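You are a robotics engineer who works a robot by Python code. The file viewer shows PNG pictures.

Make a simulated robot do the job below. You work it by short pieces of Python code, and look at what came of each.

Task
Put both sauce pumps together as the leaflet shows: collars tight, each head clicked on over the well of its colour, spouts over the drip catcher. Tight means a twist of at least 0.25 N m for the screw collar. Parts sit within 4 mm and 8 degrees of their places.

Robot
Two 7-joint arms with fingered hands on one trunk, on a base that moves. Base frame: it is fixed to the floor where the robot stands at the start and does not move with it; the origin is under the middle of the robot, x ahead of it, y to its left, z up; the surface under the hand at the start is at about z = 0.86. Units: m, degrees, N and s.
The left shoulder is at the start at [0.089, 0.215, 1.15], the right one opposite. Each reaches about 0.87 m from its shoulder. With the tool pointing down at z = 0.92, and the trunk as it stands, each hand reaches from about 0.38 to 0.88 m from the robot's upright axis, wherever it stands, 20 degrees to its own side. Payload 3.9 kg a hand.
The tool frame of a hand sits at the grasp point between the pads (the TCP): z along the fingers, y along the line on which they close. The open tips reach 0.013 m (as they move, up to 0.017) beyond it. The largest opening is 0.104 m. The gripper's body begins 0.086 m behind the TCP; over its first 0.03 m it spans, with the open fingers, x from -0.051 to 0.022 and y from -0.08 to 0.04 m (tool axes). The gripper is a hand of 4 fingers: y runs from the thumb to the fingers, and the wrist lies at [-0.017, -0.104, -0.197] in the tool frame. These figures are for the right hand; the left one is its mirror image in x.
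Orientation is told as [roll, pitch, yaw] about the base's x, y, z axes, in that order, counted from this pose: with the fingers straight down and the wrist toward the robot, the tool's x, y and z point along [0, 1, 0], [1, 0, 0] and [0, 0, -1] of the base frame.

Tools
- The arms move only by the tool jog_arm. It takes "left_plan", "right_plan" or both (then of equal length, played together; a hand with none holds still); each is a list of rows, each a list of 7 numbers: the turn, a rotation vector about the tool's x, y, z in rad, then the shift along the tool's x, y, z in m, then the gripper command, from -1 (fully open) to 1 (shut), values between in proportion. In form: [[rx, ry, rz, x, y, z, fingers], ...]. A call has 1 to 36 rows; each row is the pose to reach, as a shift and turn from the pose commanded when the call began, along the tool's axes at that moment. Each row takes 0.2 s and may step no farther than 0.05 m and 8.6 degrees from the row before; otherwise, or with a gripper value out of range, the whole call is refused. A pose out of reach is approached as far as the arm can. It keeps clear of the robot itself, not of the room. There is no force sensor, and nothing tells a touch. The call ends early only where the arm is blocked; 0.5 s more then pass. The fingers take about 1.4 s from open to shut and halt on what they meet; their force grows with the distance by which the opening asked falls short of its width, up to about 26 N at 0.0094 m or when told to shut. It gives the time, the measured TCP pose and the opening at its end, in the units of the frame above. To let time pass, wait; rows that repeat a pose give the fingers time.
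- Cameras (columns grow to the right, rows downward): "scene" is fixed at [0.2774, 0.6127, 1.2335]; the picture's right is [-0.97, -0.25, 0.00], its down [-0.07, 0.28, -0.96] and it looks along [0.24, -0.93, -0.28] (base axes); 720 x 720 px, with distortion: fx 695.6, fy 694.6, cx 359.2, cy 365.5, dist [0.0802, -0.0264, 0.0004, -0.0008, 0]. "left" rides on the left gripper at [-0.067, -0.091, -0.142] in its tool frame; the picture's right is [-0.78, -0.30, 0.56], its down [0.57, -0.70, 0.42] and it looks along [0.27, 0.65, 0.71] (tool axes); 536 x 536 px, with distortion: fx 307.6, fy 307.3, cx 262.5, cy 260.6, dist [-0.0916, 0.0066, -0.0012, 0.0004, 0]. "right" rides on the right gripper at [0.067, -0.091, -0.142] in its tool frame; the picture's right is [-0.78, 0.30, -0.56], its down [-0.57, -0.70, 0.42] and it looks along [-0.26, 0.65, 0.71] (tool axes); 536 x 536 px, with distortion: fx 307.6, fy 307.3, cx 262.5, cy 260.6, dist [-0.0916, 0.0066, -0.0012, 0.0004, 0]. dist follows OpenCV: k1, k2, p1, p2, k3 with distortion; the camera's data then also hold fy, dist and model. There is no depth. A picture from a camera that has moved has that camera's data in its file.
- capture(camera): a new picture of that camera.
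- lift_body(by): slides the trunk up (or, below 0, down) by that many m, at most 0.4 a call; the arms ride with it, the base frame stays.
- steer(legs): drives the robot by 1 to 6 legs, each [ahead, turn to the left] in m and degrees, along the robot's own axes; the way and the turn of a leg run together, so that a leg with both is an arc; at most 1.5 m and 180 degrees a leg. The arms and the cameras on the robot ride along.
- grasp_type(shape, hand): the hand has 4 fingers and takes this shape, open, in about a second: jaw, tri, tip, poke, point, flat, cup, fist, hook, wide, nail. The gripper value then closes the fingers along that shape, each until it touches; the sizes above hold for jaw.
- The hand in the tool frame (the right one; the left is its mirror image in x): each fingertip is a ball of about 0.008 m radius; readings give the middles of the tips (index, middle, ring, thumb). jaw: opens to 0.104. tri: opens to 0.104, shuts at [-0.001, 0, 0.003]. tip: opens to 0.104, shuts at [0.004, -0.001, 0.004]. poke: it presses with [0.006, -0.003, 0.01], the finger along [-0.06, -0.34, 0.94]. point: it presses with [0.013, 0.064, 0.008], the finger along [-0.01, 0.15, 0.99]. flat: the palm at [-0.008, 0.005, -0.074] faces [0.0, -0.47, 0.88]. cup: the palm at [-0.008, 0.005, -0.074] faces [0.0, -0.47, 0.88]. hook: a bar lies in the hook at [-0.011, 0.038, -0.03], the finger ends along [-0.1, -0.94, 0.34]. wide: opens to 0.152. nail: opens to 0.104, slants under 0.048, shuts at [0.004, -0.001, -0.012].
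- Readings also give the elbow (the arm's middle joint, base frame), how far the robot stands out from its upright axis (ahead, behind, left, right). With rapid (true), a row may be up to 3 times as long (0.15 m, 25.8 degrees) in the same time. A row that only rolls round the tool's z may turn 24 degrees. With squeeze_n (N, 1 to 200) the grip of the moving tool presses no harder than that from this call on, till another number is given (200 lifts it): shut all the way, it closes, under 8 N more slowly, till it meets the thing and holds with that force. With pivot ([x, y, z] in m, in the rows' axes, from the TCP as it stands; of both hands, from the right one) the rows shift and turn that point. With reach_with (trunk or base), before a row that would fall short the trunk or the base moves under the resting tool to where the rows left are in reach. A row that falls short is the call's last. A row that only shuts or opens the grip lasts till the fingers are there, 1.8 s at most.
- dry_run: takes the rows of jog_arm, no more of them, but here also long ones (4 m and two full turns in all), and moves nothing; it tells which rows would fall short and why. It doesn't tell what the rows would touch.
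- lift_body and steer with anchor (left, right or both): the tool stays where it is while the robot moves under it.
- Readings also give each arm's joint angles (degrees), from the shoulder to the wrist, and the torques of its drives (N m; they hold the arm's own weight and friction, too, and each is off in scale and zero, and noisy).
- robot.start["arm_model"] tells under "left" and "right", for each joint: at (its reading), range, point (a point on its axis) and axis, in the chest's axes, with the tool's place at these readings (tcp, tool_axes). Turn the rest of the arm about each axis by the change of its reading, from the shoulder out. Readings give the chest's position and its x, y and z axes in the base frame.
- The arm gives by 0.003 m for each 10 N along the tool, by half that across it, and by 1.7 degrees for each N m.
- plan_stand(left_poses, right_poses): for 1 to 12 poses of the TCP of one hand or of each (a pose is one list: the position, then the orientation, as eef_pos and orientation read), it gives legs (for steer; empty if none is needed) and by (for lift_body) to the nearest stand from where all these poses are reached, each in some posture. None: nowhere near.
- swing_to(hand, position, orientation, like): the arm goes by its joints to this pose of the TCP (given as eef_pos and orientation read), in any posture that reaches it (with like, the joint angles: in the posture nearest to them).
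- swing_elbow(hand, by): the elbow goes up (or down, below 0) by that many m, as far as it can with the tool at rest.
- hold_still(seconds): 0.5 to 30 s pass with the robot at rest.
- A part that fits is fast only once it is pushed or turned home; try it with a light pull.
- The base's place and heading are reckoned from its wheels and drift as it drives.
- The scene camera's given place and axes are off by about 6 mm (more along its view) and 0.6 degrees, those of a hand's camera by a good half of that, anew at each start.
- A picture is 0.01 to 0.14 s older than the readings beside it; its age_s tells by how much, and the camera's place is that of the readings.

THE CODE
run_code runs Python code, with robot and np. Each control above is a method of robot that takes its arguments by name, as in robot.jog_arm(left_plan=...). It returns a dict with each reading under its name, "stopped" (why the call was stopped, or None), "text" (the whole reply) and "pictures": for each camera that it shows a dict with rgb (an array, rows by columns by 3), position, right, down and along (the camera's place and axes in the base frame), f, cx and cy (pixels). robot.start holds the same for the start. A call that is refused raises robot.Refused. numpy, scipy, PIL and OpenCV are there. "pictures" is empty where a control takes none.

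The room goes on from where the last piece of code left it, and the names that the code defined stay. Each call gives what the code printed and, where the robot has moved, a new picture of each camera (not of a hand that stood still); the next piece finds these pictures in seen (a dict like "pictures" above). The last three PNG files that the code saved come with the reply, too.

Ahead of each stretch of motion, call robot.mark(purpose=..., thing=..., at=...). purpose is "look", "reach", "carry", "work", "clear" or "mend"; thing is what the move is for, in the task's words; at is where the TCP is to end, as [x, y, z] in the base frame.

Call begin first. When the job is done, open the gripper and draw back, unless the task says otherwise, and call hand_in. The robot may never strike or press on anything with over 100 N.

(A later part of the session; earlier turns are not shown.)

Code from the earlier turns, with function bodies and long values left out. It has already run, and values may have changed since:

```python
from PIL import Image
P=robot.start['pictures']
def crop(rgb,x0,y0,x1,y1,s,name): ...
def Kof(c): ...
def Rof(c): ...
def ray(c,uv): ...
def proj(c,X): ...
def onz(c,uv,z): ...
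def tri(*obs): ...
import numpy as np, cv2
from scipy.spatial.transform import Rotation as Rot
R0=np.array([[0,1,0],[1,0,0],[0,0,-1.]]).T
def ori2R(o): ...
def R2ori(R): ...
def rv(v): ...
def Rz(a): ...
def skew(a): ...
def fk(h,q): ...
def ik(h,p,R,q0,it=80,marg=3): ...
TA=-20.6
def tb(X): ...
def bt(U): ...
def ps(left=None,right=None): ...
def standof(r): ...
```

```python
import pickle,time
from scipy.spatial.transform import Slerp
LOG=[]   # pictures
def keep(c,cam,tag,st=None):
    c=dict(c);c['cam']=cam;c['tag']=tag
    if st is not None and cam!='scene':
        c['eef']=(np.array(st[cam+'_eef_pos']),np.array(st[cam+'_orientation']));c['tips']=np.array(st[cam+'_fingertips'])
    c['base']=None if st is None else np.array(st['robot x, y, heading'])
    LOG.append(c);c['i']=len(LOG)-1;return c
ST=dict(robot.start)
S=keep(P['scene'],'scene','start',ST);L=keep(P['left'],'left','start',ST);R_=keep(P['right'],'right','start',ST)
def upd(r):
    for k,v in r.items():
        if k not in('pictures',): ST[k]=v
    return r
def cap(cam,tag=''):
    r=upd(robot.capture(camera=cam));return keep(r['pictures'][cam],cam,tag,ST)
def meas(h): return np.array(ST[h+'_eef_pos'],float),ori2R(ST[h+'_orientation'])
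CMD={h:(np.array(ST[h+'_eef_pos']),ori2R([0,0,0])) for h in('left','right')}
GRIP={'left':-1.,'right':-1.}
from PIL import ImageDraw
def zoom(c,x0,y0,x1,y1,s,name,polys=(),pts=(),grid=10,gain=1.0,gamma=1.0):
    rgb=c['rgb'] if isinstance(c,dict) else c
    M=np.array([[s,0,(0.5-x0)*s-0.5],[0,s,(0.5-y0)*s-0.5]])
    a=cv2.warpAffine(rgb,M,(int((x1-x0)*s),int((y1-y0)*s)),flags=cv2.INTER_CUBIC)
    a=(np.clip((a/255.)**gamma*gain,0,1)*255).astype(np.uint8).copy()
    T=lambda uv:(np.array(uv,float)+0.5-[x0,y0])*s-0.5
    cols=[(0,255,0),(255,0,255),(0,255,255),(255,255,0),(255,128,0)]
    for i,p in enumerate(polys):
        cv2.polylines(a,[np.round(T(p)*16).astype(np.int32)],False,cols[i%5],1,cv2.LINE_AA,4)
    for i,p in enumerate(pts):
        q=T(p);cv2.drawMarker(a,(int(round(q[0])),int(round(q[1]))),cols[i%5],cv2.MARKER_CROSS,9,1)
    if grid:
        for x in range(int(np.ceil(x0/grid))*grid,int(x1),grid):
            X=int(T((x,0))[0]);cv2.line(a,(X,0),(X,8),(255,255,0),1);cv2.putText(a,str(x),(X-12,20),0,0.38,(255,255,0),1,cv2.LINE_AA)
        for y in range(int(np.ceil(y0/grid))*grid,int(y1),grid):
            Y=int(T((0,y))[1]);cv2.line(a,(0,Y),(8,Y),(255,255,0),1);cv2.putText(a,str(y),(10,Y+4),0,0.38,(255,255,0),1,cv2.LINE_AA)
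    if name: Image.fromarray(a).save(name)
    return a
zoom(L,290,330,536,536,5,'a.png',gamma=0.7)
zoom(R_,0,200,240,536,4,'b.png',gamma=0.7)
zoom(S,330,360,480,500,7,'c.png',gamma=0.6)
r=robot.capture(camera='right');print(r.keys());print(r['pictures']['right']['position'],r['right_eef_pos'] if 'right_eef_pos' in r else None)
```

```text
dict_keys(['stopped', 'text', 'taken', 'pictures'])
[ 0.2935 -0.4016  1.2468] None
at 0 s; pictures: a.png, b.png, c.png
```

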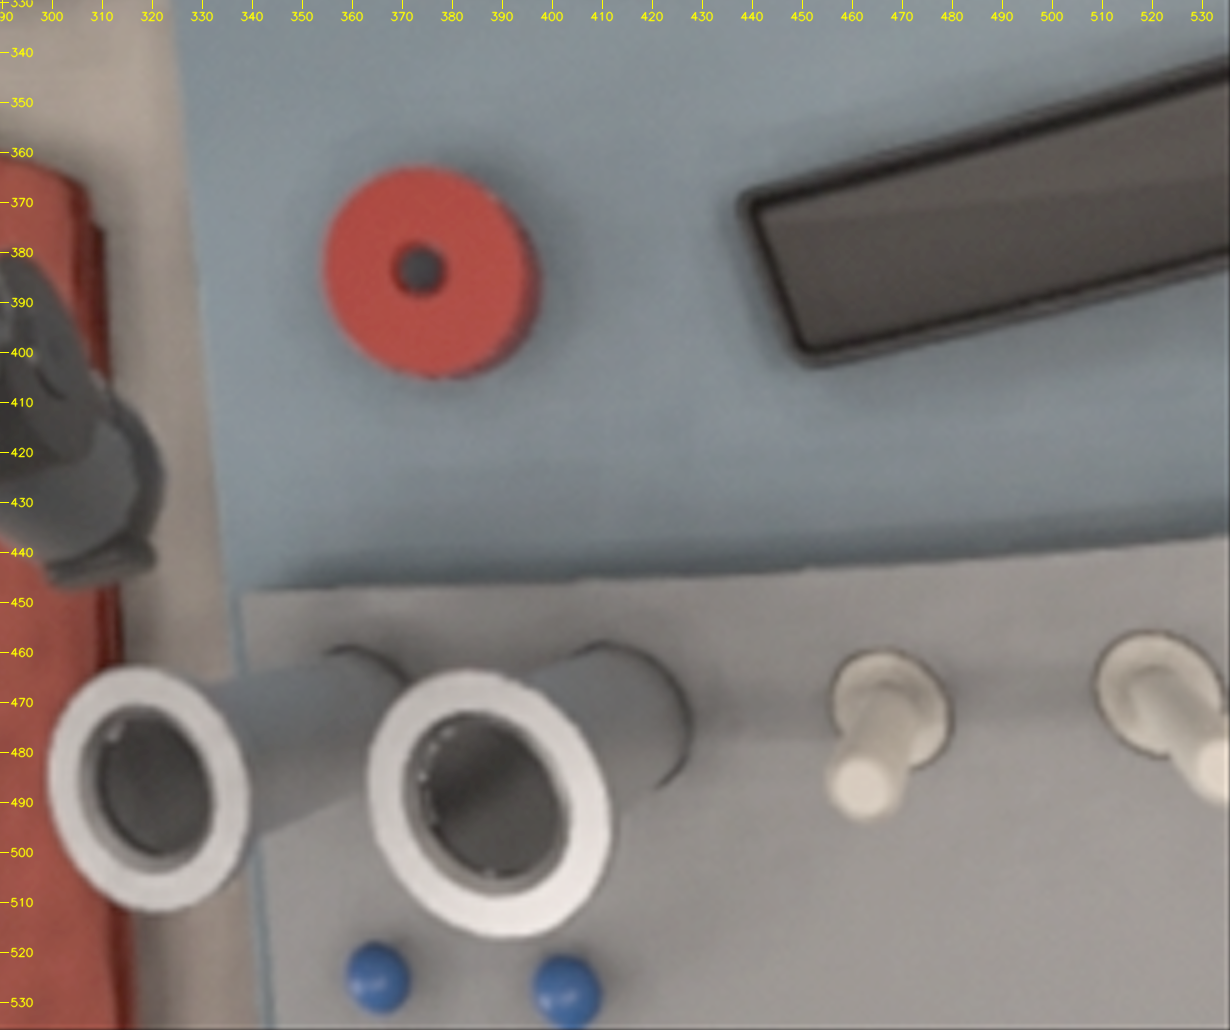

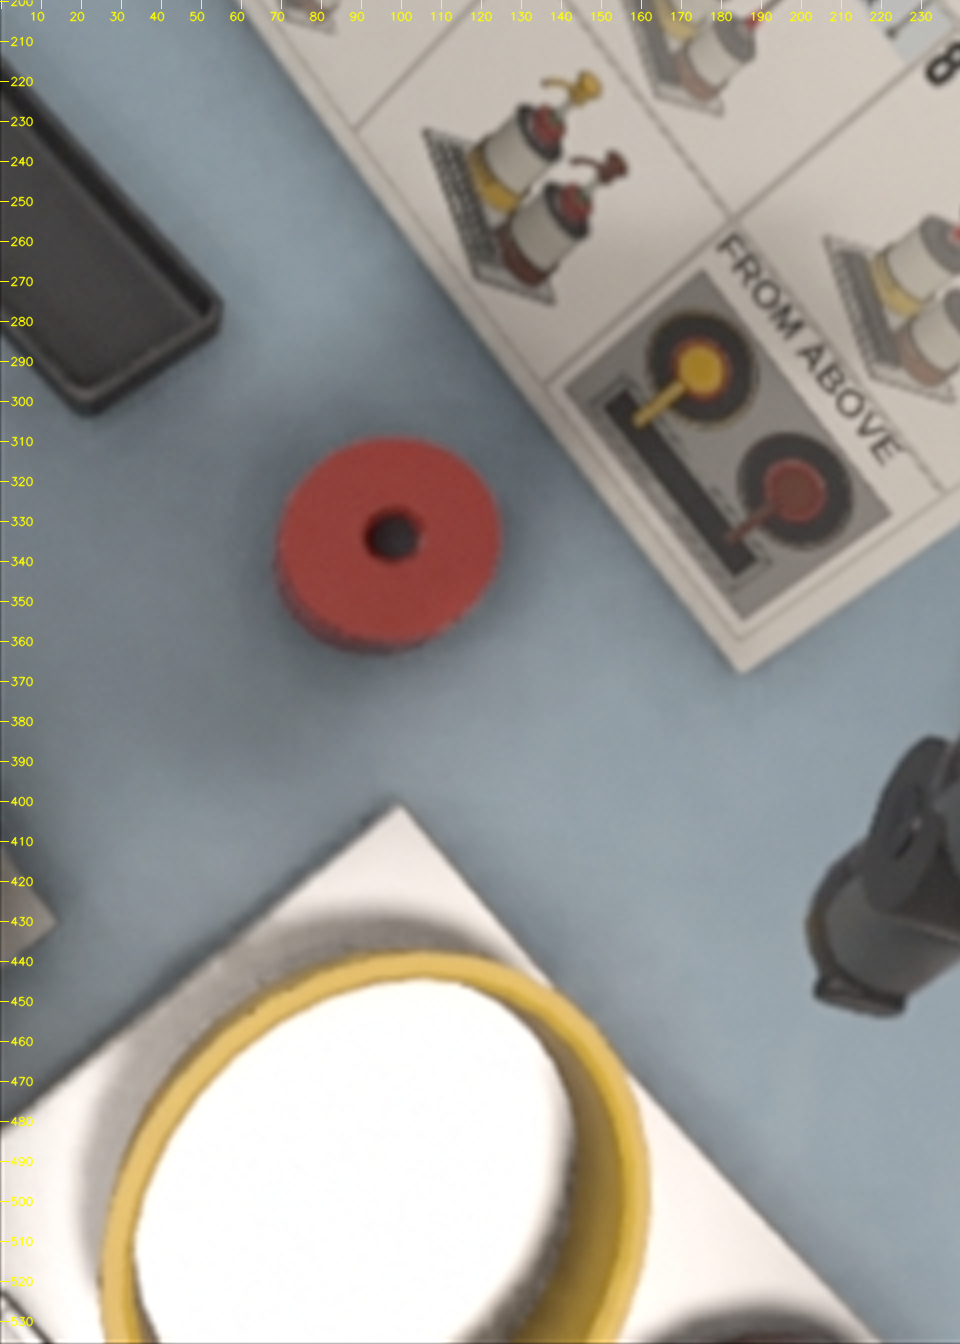

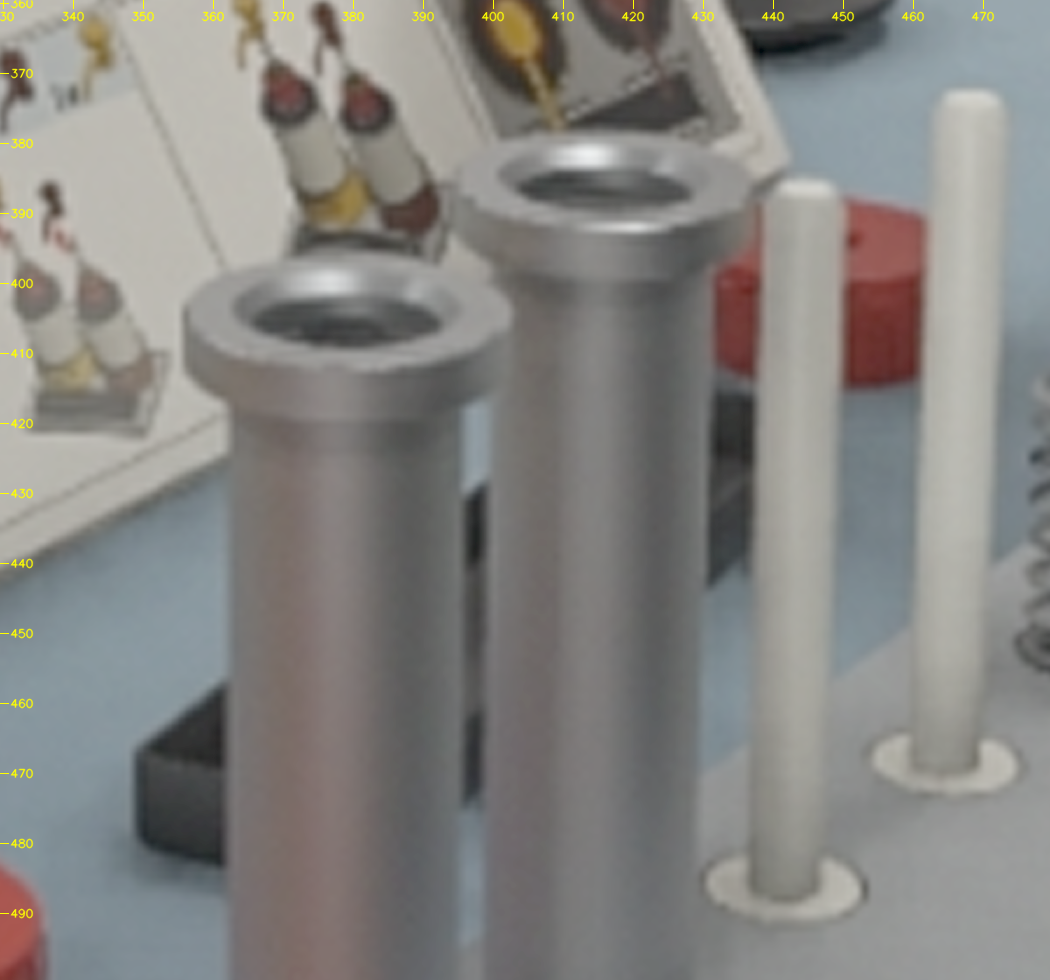

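```python
print(tri((S,(349,467)),(L,(436.5,367))))
cs=[onz(L,(436.5,367),0.875),onz(L,(450,404),0.875),onz(R_,(22,305),0.875),onz(R_,(57,277),0.875)]
for c_ in cs: print(c_,tb(c_))
def circ(c,r,n=72,a0=0,a1=360):
    a=np.radians(np.linspace(a0,a1,n));return np.array(c)+r*np.c_[np.cos(a),np.sin(a),0*a]
print(tri((S,(543,364)),(R_,(94,507))))
for uv in [(506.5,364),(580,365),(539,346),(606,348)]: print(tb(onz(S,uv,0.915)))
zoom(S,480,325,670,450,7,'a.png',gamma=0.7)
```

```text
(array([ 0.4803, -0.1231,  0.8809]), [[-2.2, -0.4], [1.6, 1.6]])
[ 0.484  -0.1225  0.875 ] [0.4962 0.0556 0.875 ]
[ 0.4383 -0.111   0.875 ] [0.4493 0.0503 0.875 ]
[ 0.3806 -0.3131  0.875 ] [ 0.4665 -0.1592  0.875 ]
[ 0.4259 -0.3201  0.875 ] [ 0.5113 -0.1498  0.875 ]
(array([ 0.2581, -0.4691,  0.9261]), [[0.1, -0.0], [0.1, -0.1]])
[ 0.4677 -0.3516  0.915 ]
[ 0.3697 -0.4132  0.915 ]
[ 0.4668 -0.4898  0.915 ]
[ 0.367  -0.5424  0.915 ]
at 0 s; pictures: a.png
```

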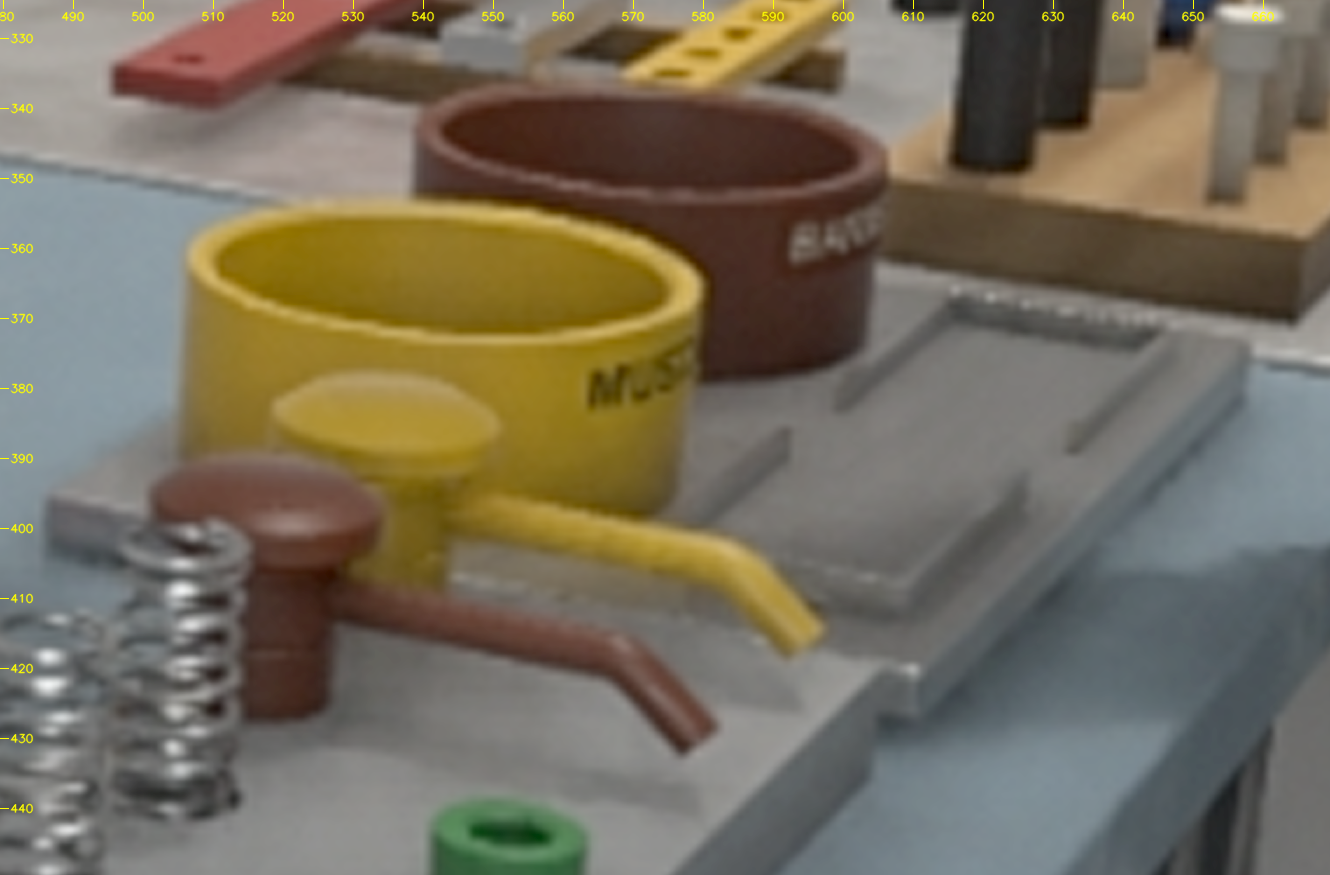

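```python
def cap(cam,tag=''):
    r=robot.capture(camera=cam);return keep(r['pictures'][cam],cam,tag,ST)
def status(h=None):
    for k in ([h] if h else ['left','right']):
        p,R=meas(k);cp,cR=CMD[k]
        print(k,'p',p,'tb',tb(p),'ori',ST[k+'_orientation'],'w',ST[k+'_width'],'err mm',np.round((p-cp)*1000,1),'deg',np.round(np.degrees(Rot.from_matrix(R@cR.T).as_rotvec()),2))
        print('   q',ST[k+'_joint angles'],'elb',np.round(tb(ST[k+'_elbow']),3),'tq',ST[k+'_joint torques'])
    print('   t',ST['t'],'stopped',ST.get('stopped'),'chest',ST['chest position'],ST['robot x, y, heading'])
def rob(): return np.array(ST['chest position']),np.array(ST['chest axes']).T
for lift in (0.15,0.22,0.3):
  q=np.array(ST['right_joint angles'])
  for p,yaw in [([0.384,-0.47,1.106],0),([0.432,-0.217,1.05],-16),([0.432,-0.217,0.877],-16),([0.3,-0.4,1.05],-18),([0.155,-0.496,1.0],-21),([0.155,-0.496,0.89],-21)]:
    q,e=ik('right',np.array(p)-[0,0,1.1224+lift],ori2R([0,0,yaw]),q)
    print(lift,p,np.round(q),round(e,4))
robot.mark(purpose='reach',thing='drip catcher',at=[0.432,-0.217,0.88])
r=upd(robot.lift_body(by=0.22,anchor='right'));status()
S1=cap('scene','lifted');L1=cap('left','lifted');R1=cap('right','lifted')
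```

```text
0.15 [0.384, -0.47, 1.106] [-28.  52.  44. 136.  68. -84.  10.] 0.0001
0.15 [0.432, -0.217, 1.05] [   1.   -0.  -17.  141.  -20. -108.   21.] 0.0001
0.15 [0.432, -0.217, 0.877] [-21.   3. -20. 125. -21. -73.  29.] 0.0
0.15 [0.3, -0.4, 1.05] [ 86. -20. 101. 141. -49. -98. -82.] 0.0297
0.15 [0.155, -0.496, 1.0] [  76.   28.  119.  133.  -46. -112. -122.] 0.0
0.15 [0.155, -0.496, 0.89] [  69.   28.  137.  125.  -33. -102. -127.] 0.0
0.22 [0.384, -0.47, 1.106] [-31.  46.  35. 135.  59. -76.   6.] 0.0
0.22 [0.432, -0.217, 1.05] [ -7.  28. -25. 140.  -5. -95.  47.] 0.0
0.22 [0.432, -0.217, 0.877] [-16.  27. -31. 116. -16. -65.  56.] 0.0
0.22 [0.3, -0.4, 1.05] [  10.  -20.   47.  141.   -3. -106.  -33.] 0.0444
0.22 [0.155, -0.496, 1.0] [  23.  -15.  101.  141.   17. -112.  -66.] 0.0001
0.22 [0.155, -0.496, 0.89] [ 24. -20. 107. 127.  20. -95. -77.] 0.0
0.3 [0.384, -0.47, 1.106] [-33.  41.  25. 130.  50. -66.   2.] 0.0
0.3 [0.432, -0.217, 1.05] [-15.  23. -26. 130. -13. -80.  46.] 0.0
0.3 [0.432, -0.217, 0.877] [-17.  20. -30. 100. -22. -52.  57.] 0.0
0.3 [0.3, -0.4, 1.05] [-59.  50.   6. 141.   9. -46.  51.] 0.0002
0.3 [0.155, -0.496, 1.0] [-63.   8.  28. 134.  46. -46. -14.] 0.0
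0.3 [0.155, -0.496, 0.89] [-54.   7.  22. 115.  43. -35. -22.] 0.0
left p [ 0.4899 -0.0616  1.4162] tb [0.4802 0.1147 1.4162] ori [0.0, 0.0, 0.0] w 0.1037 err mm [ -0.3  -0.1 221.5] deg [0. 0. 0.]
   q [113.9, 43.6, -62.8, 86.7, -96.9, 98.1, -112.9] elb [0.211 0.374 1.515] tq [16.4, 4.6, 10.72, -4.0, -0.03, -0.36, 0.1]
right p [ 0.3845 -0.4692  1.106 ] tb [ 0.525  -0.3039  1.106 ] ori [0.1, 0.1, 0.1] w 0.1035 err mm [0.4 0.6 0.1] deg [0.1 0.1 0.1]
   q [-32.0, 47.4, 35.5, 135.3, 59.4, -75.2, 7.2] elb [ 0.107 -0.429  1.179] tq [3.38, 9.13, 6.65, 4.23, -0.92, 0.61, 0.06]
   t 3.7 stopped None chest [0.0005, 0.0, 1.3401] [0.001, 0.0025, 0.0]
at 4 s; pictures: scene, left
```

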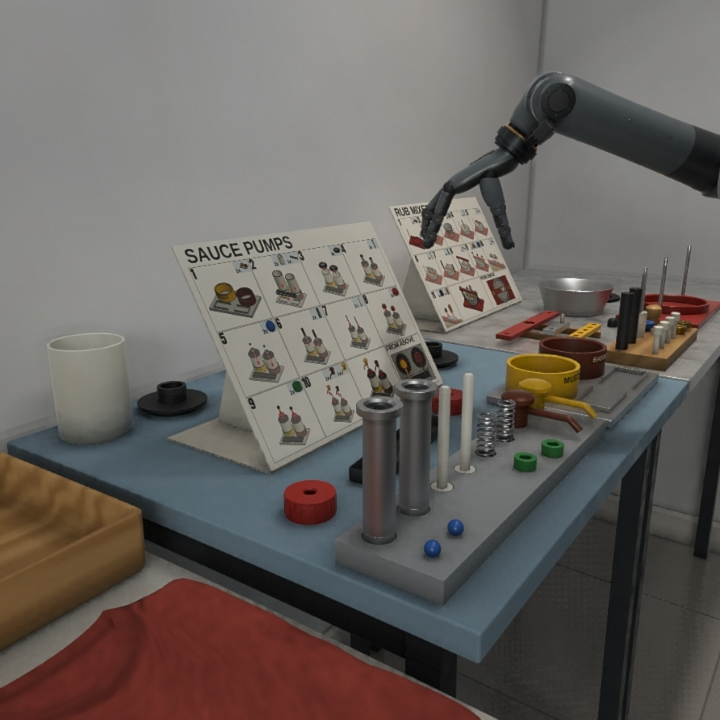

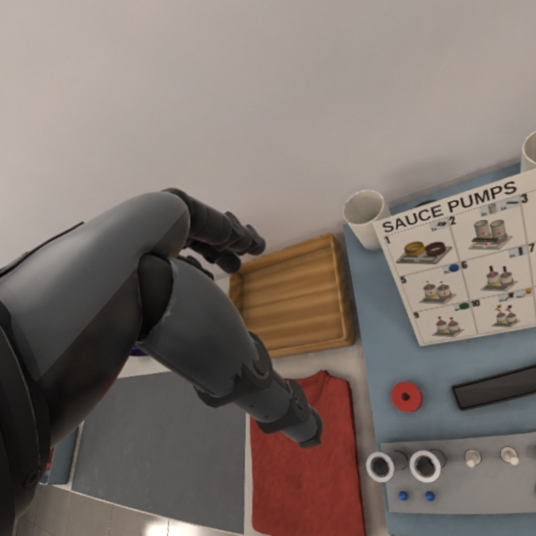

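```python
CMD['left']=(CMD['left'][0]+[0,0,0.22],CMD['left'][1])
print(tb(onz(L1,(521,148),0.99)),tb(onz(L1,(535,131),0.99)),tb(onz(L1,(425,201),0.87)))
print(tri((S,(86,342)),(L,(322,140)),(L1,(364,207))))
zoom(L1,330,110,536,280,6,'a.png')
p,R=meas('right')
zoom(S1,400,50,720,270,4,'b.png',pts=[proj(S1,R1['position']),proj(S1,p),proj(S1,p+R@[-0.017,-0.104,-0.197])]+list(proj(S1,p+np.array(ST['right_fingertips'])@R.T)),gamma=0.7)
```

```text
[ 0.8783 -0.1938  0.99  ] [ 0.9058 -0.2311  0.99  ] [ 0.9235 -0.0029  0.87  ]
(array([ 0.8632, -0.191 ,  0.9912]), [[1.0, 1.0], [0.1, -1.4], [-0.7, 0.5]])
at 4 s; pictures: a.png, b.png
```

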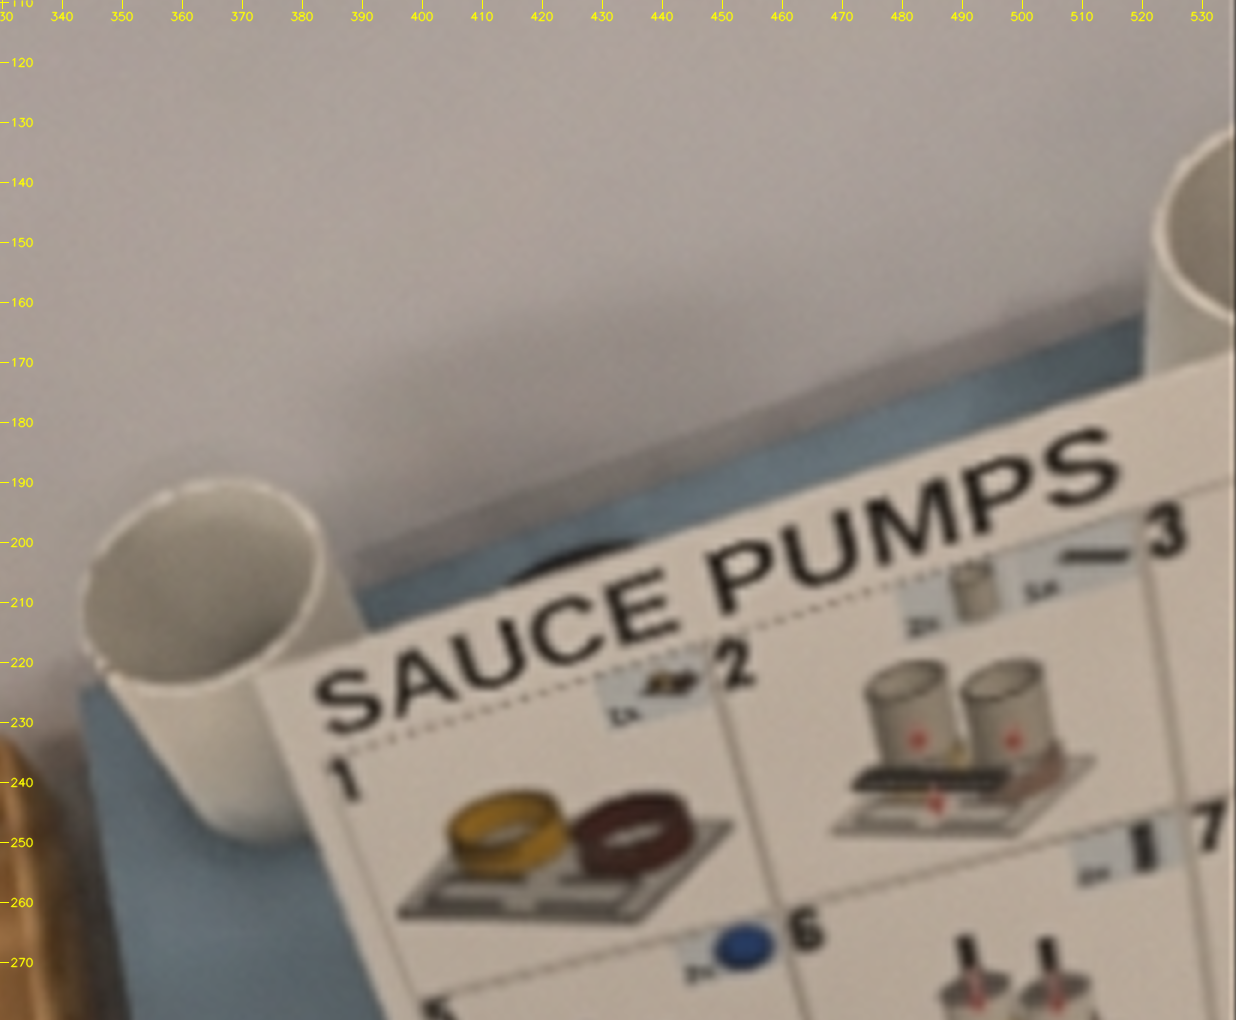

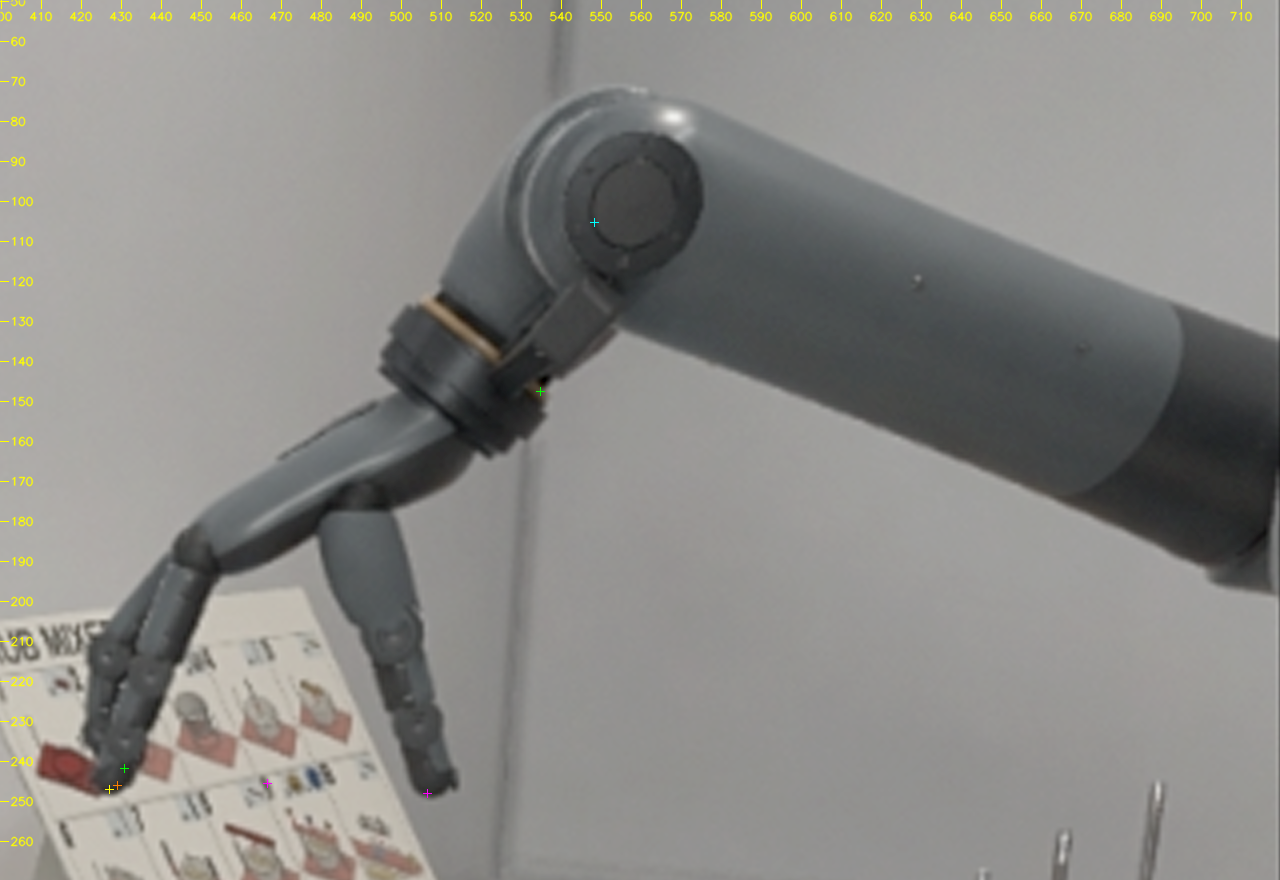

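```python
def Rt(yaw,pitch=0,roll=0):
    # tool orientation; yaw in table frame; pitch about tool x, roll about tool y
    return Rz(yaw+TA)@R0@rv([np.radians(pitch),0,0])@rv([0,np.radians(roll),0])
def g_of(w,W=0.104): return float(np.clip(1-2*w/W,-1,1))
def sample(start,wps,v=0.04,w=7.0,blend=0.04,ramp=2.0,n=None):
    # start=(p,R,g); wps list of (p,R,g); returns list of (p,R,g)
    K=[start]+[(np.array(a[0],float),a[1],a[2]) for a in wps]
    Ls=[max(np.linalg.norm(K[i+1][0]-K[i][0])/v,np.degrees(Rot.from_matrix(K[i].__getitem__(1).T@K[i+1][1]).magnitude())/w,1e-6) for i in range(len(K)-1)]
    s=np.r_[0,np.cumsum(Ls)];tot=s[-1]
    sl=Slerp(s,Rot.from_matrix([k[1] for k in K]));Pp=np.array([k[0] for k in K]);G=[k[2] for k in K]
    def at(x):
        x=np.clip(x,0,tot);return np.array([np.interp(x,s,Pp[:,j]) for j in range(3)]),sl(x),np.interp(x,s,G)
    b=blend/v
    def sm(x):
        bb=min(b,x,tot-x)
        if bb<1e-6 or len(K)==2:
            a=at(x);return a[0],a[1].as_matrix(),a[2]
        A=[at(x+d) for d in np.linspace(-bb,bb,9)]
        return np.mean([a[0] for a in A],0),Rot.concatenate([a[1] for a in A]).mean().as_matrix(),np.mean([a[2] for a in A])
    if n is None: n=max(1,int(np.ceil(tot+min(ramp,np.sqrt(tot*ramp)*2-tot if tot<ramp else ramp))))
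    r=min(ramp,n/2);tt=np.linspace(0,n,n*20+1);vel=np.minimum(1,np.minimum(tt,n-tt)/r)+1e-9
    cs=np.r_[0,np.cumsum((vel[1:]+vel[:-1])/2)];cs=cs/cs[-1]*tot
    return [sm(cs[20*(i+1)]) for i in range(n)]
def rows_of(h,poses):
    p0,Rc=CMD[h]
    return [[float(x) for x in np.r_[Rot.from_matrix(Rc.T@R).as_rotvec(),Rc.T@(p-p0),np.clip(g,-1,1)]] for p,R,g in poses]
def plan(h,wps,**kw):
    g=GRIP[h];R=CMD[h][1];W=[]
    for a in wps:
        if len(a)>1 and a[1] is not None:R=a[1]
        if len(a)>2 and a[2] is not None:g=a[2]
        W.append((np.array(a[0],float),R,g))
    return sample((CMD[h][0],CMD[h][1],GRIP[h]),W,**kw)
HIST=[]
def play(plans,**kw):
    n=max(len(p) for p in plans.values())
    plans={h:list(p)+[p[-1]]*(n-len(p)) for h,p in plans.items()}
    nch=int(np.ceil(n/36));sz=int(np.ceil(n/nch))
    for i in range(0,n,sz):
        a={h+'_plan':rows_of(h,p[i:i+sz]) for h,p in plans.items()}
        r=upd(robot.jog_arm(**a,**kw));HIST.append({k:v for k,v in r.items() if k!='pictures'})
        for h,p in plans.items():
            e=p[min(i+sz,n)-1];CMD[h]=(e[0].copy(),e[1].copy());GRIP[h]=e[2]
        if r['stopped']:
            print('STOPPED',r['stopped']);return r
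    return r
def go(h,wps,sq=None,**kw):
    return play({h:plan(h,wps,**kw)},**({'squeeze_n':sq} if sq else {}))
def grip(h,g,sq=None,n=1):
    return play({h:[(CMD[h][0],CMD[h][1],g)]*n},**({'squeeze_n':sq} if sq else {}))
def dry(h,wps):
    R=CMD[h][1];W=[]
    for a in wps:
        if len(a)>1 and a[1] is not None:R=a[1]
        W.append((np.array(a[0],float),R,GRIP[h]))
    r=robot.dry_run(**{h+'_plan':rows_of(h,W)});print(r['text'])
dry('right',[([0.432,-0.217,1.03],ori2R([0,0,-16])),([0.432,-0.217,0.88],),([0.432,-0.217,0.97],),([0.3,-0.45,0.97],),([0.155,-0.496,0.97],ori2R([0,0,-21])),([0.155,-0.496,0.89],)])
```

```text
every row is in reach
right fingertips at the last pose, as now bent (base frame): [[0.214, -0.505, 0.887], [0.207, -0.527, 0.886], [0.198, -0.549, 0.89], [0.099, -0.474, 0.889]]
at 4 s; pictures: scene
```

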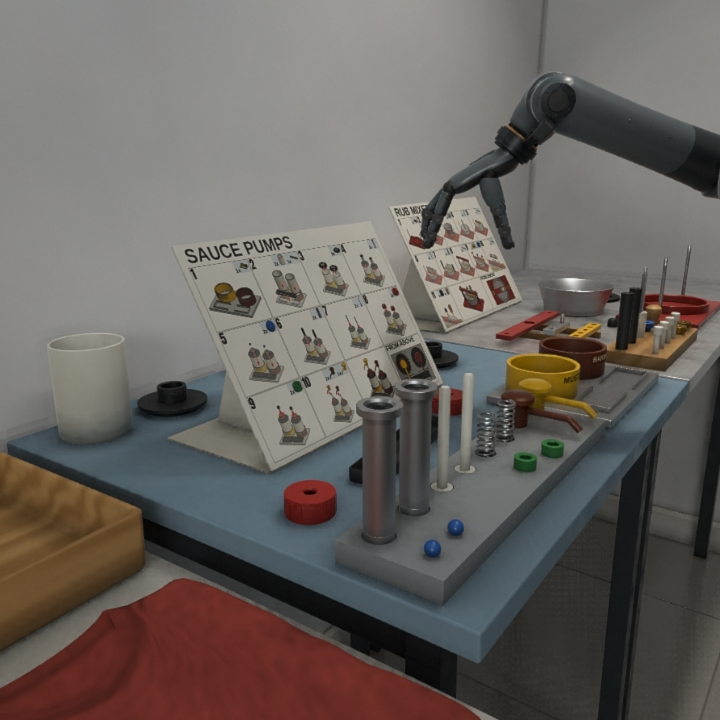

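```python
r=upd(robot.grasp_type(shape='tri',hand='right'));print(ST['right_fingertips'],ST['right_width'])
go('right',[([0.432,-0.217,0.99],ori2R([0,0,-16]),g_of(0.072))])
status('right');print(ST['right_fingertips'])
R2=cap('right','over catcher');S2=cap('scene','over catcher')
```

```text
[[0.0121, 0.0585, 0.0024], [-0.0108, 0.059, 0.0034], [-0.0298, -0.0083, -0.0492], [-0.0003, -0.0598, 0.0024]] 0.1037
right p [ 0.4309 -0.2146  0.9898] tb [ 0.4789 -0.0493  0.9898] ori [-0.2, -0.1, -15.9] w 0.0696 err mm [-1.1  2.4 -0.2] deg [-0.22 -0.04  0.1 ]
   q [-10.3, 35.3, -29.9, 134.7, -6.2, -84.8, 56.3] elb [ 0.171 -0.337  1.094] tq [5.4, 3.24, 3.63, 7.41, -1.49, 0.47, -0.04]
   t 7.1 stopped None chest [0.0005, 0.0, 1.3401] [0.001, 0.0025, 0.0]
[[0.011, 0.0434, 0.0033], [-0.0109, 0.0444, 0.0042], [-0.0302, -0.0072, -0.0543], [0.0001, -0.0439, 0.0023]]
at 7 s; pictures: scene, right
```

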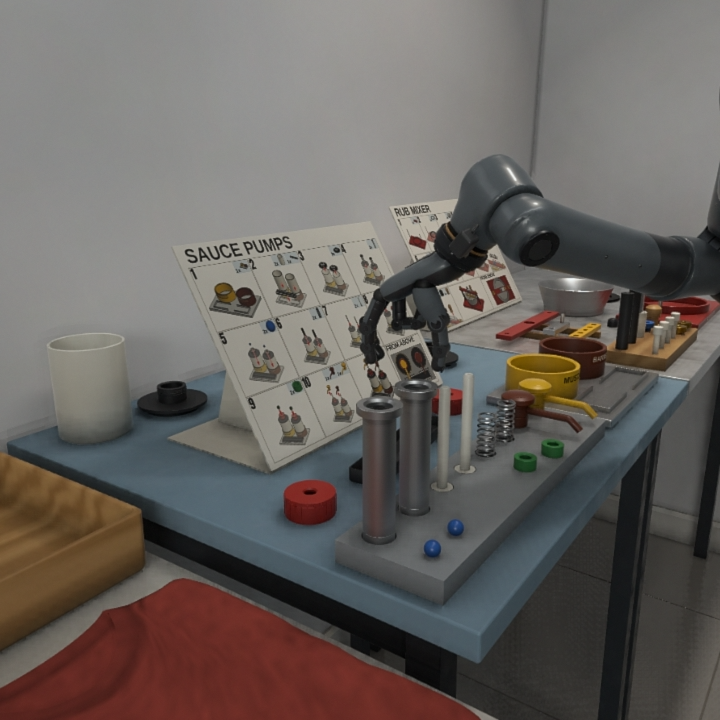

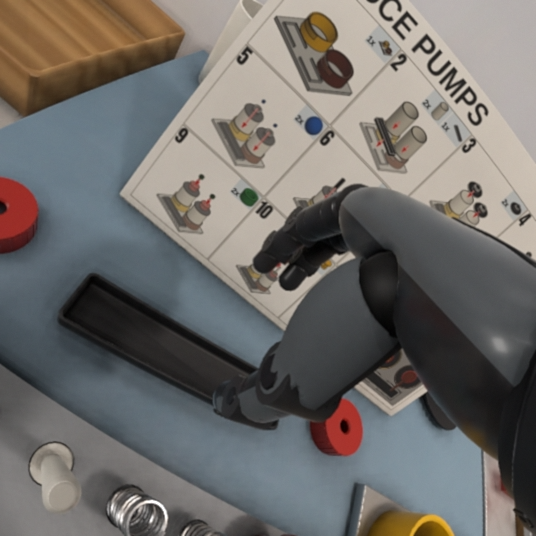

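```python
def armcaps(h,q,ch=None):
    cp,cR=rob() if ch is None else ch
    p,R,pts,axs=fk(h,q);sg=1 if h=='right' else -1
    fe=pts[4]+axs[4]*np.dot(pts[5]-pts[4],axs[4])   # forearm end
    el=pts[4]+axs[4]*np.dot(pts[3]-pts[4],axs[4])
    lat=(pts[5]-fe);lat/=np.linalg.norm(lat)
    T=lambda x,y,z:p+R@np.array([sg*x,y,z])
    C=[('upper',pts[1],pts[3],0.062),('elbow',pts[3],el,0.062),('fore',el,fe,0.047),('cross',fe,pts[5]+lat*0.005,0.046),
       ('wrist',pts[5],T(-0.017,-0.062,-0.141),0.042),('palm',T(-0.013,-0.045,-0.115),T(-0.013,0.02,-0.08),0.034),
       ('cam',T(0.07,-0.1,-0.152),T(0.075,-0.12,-0.175),0.02),('cam2',T(0.02,-0.07,-0.14),T(0.07,-0.1,-0.155),0.012),
       ('thumb',T(0,-0.035,-0.09),T(0,-0.05,-0.04),0.016)]
    return [(n,cp+cR@a,cp+cR@b,r) for n,a,b,r in C]
def caps_polys(c,C):
    out=[]
    for n,a,b,r in C:
        pts=[]
        for e in (a,b):
            d=e-c['position'];d/=np.linalg.norm(d);u=np.cross(d,[0,0,1.]);u/=np.linalg.norm(u);v=np.cross(d,u)
            t=np.linspace(0,2*np.pi,24)[:,None];pts.append(proj(c,e+r*(np.cos(t)*u+np.sin(t)*v)))
        hl=cv2.convexHull(np.vstack(pts).astype(np.float32)).reshape(-1,2);out.append(np.vstack([hl,hl[:1]]))
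    return out
C=armcaps('right',ST['right_joint angles'])
zoom(S2,340,100,720,400,3.5,'a.png',polys=caps_polys(S2,C),gamma=0.7,grid=0)
def segd(a,b,Pts):
    ab=b-a;t=np.clip((Pts-a)@ab/(ab@ab+1e-12),0,1);return np.linalg.norm(Pts-(a+t[:,None]*ab),axis=1)
OBS={}
def vcyl(u,v,z0,z1,r):
    return np.vstack([circ(bt([u,v,z]),r,12) for z in np.linspace(z0,z1,max(2,int((z1-z0)/0.02)+1))])
TL=np.array([0.727,0.094,1.13]);BL=np.array([0.577,0.096,0.865]);BR=np.array([0.566,-0.323,0.865])
OBS['leaflet']=np.array([bt(BL+a*(BR-BL)+b*(TL-BL)) for a in np.linspace(0,1,43) for b in np.linspace(0,1,31)])
OBS['tube1']=vcyl(0.373,0.169,0.88,1.02,0.02);OBS['tube2']=vcyl(0.373,0.104,0.88,1.02,0.02)
OBS['pist1']=vcyl(0.373,0.045,0.88,1.004,0.006);OBS['pist2']=vcyl(0.373,-0.012,0.88,1.004,0.006)
OBS['springs']=np.vstack([vcyl(0.373,v,0.88,0.94,0.012) for v in(-0.06,-0.115)])
OBS['heads']=np.vstack([vcyl(0.373,v,0.88,0.94,0.02) for v in(-0.17,-0.225)])
OBS['wells']=np.vstack([vcyl(0.407,v,0.87,0.927,0.055) for v in(-0.348,-0.47)])
def clear(C,skip=(),top=3):
    res=[]
    for n,a,b,r in C:
        for k,Pts in OBS.items():
            if k in skip:continue
            res.append((round(float(segd(a,b,Pts).min()-r),3),n,k))
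        m=max(tb(a)[0],tb(b)[0]);res.append((round(float(0.935-m-r),3),n,'wall'))
    return sorted(res)[:top]
def follow(h,poses,q=None,ch=None,skip=(),verbose=True):
    cp,cR=rob() if ch is None else ch
    q=np.array(ST[h+'_joint angles']) if q is None else q
    worst=(9,)
    for p,R,*_ in poses:
        q,e=ik(h,cR.T@(p-cp),cR.T@R,q);cl=clear(armcaps(h,q,(cp,cR)),skip)
        worst=min(worst,cl[0])
        if verbose:print(np.round(tb(p),3),np.round(q),round(e,4),cl)
    return q,worst
follow('right',[(np.array([0.432,-0.217,z]),ori2R([0,0,-16])) for z in (0.99,0.95,0.91,0.877)])
zoom(R2,40,255,300,445,5,'b.png',gamma=0.6)
```

```text
[ 0.481 -0.051  0.99 ] [-11.  35. -29. 135.  -6. -84.  56.] 0.0001 [(0.055, 'thumb', 'pist2'), (0.085, 'thumb', 'springs'), (0.094, 'palm', 'pist2')]
[ 0.481 -0.051  0.95 ] [-13.  35. -31. 129.  -9. -77.  58.] 0.0 [(0.051, 'thumb', 'pist2'), (0.052, 'thumb', 'springs'), (0.066, 'palm', 'pist2')]
[ 0.481 -0.051  0.91 ] [-14.  34. -33. 123. -11. -71.  60.] 0.0 [(0.032, 'thumb', 'springs'), (0.039, 'fore', 'pist2'), (0.04, 'cam', 'pist2')]
[ 0.481 -0.051  0.877] [-14.  33. -34. 117. -14. -66.  62.] 0.0 [(0.01, 'cam', 'pist2'), (0.012, 'cam2', 'pist2'), (0.016, 'fore', 'pist2')]
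at 7 s; pictures: a.png, b.png
```

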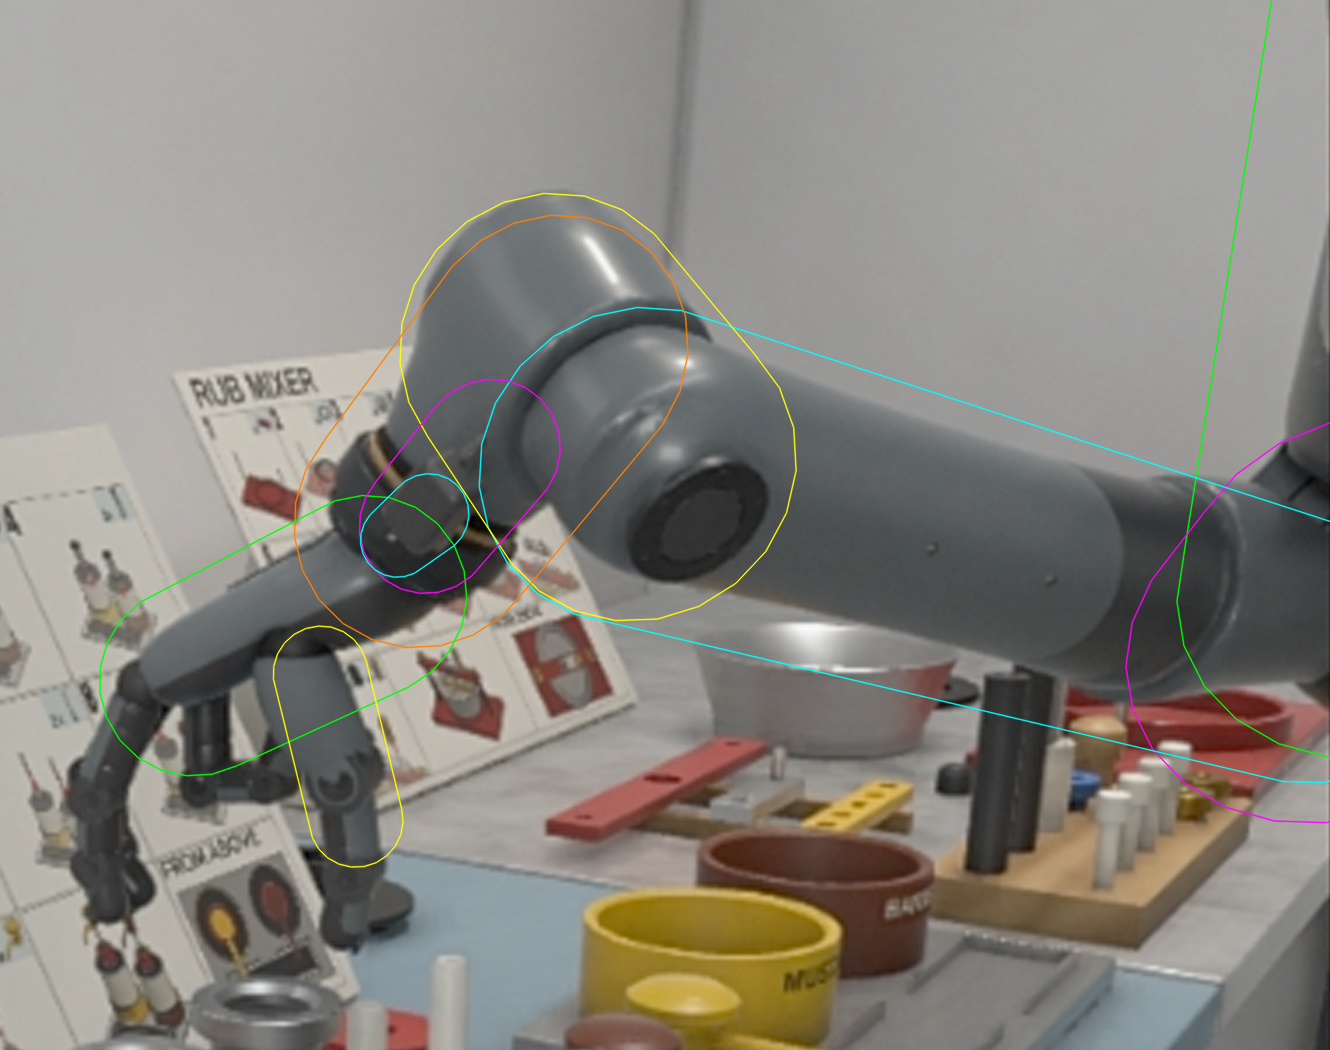

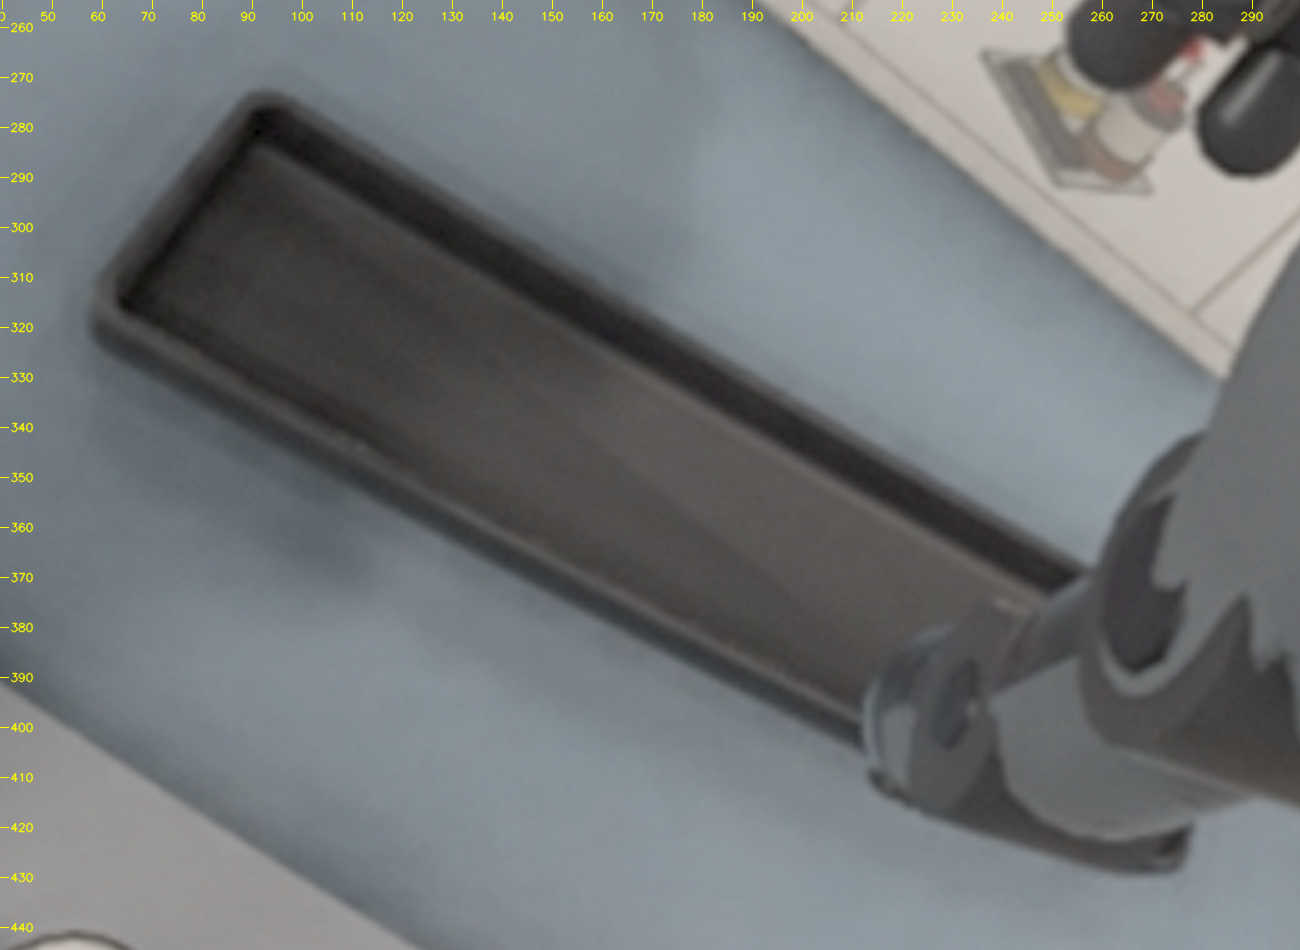

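```python
for c in LOG:
    if c['cam']!='scene':
        p,o=c['eef'];R=ori2R(o)
        print(c['i'],c['cam'],c['tag'],R.T@(c['position']-p),np.degrees(Rot.from_matrix(Rof(c)@R).as_rotvec()),c['age_s'])
LF=dict(o=np.array([0.5745,-0.1154,0.8674]))
e1=np.array([0.4161,-0.5013,0.8674])-LF['o'];e1/=np.linalg.norm(e1)
e2=np.array([0.7129,-0.1704,1.1279])-LF['o'];e2-=e1*(e1@e2);print(np.linalg.norm(e2));e2/=np.linalg.norm(e2)
LF['R']=np.c_[e1,e2,np.cross(e1,e2)]
def lf3(ab,LF_=None):
    F=LF if LF_ is None else LF_
    ab=np.array(ab,float);return F['o']+ab[...,:1]*F['R'][:,0]+ab[...,1:2]*F['R'][:,1]
PPM=1500
def rect(c):
    a,b=np.meshgrid(np.arange(-15,int(0.43*PPM))/PPM,np.arange(int(0.31*PPM),-15,-1)/PPM)
    X=lf3(np.dstack([a,b]).reshape(-1,2));uv=proj(c,X).astype(np.float32)
    Xc=(X-c['position'])@Rof(c).T;bad=(Xc[:,2]<0.03)|(np.hypot(Xc[:,0],Xc[:,1])>1.7*Xc[:,2]);uv[bad]=-100
    uv=uv.reshape(a.shape+(2,))
    return cv2.remap(c['rgb'],uv[...,0],uv[...,1],cv2.INTER_CUBIC)
ims=[rect(c) for c in (S1,L,R_,R2)]
Image.fromarray(np.vstack([np.hstack(ims[:2]),np.hstack(ims[2:])])).save('a.png')
```

```text
1 left start [-0.0671 -0.0909 -0.1432] [ 36.1297  46.9731 139.8403] 0.044
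2 right start [ 0.0686 -0.0907 -0.1406] [  36.1177  -47.1108 -139.846 ] 0.042
4 left lifted [-0.0667 -0.0903 -0.1417] [ 36.1186  47.0651 139.8414] 0.035
5 right lifted [ 0.0686 -0.0912 -0.1396] [  36.1606  -47.1382 -139.8829] 0.033
6 right over catcher [ 0.0672 -0.091  -0.1421] [  36.1758  -46.8796 -139.9438] 0.018
0.30006167640405546
at 7 s; pictures: a.png
```

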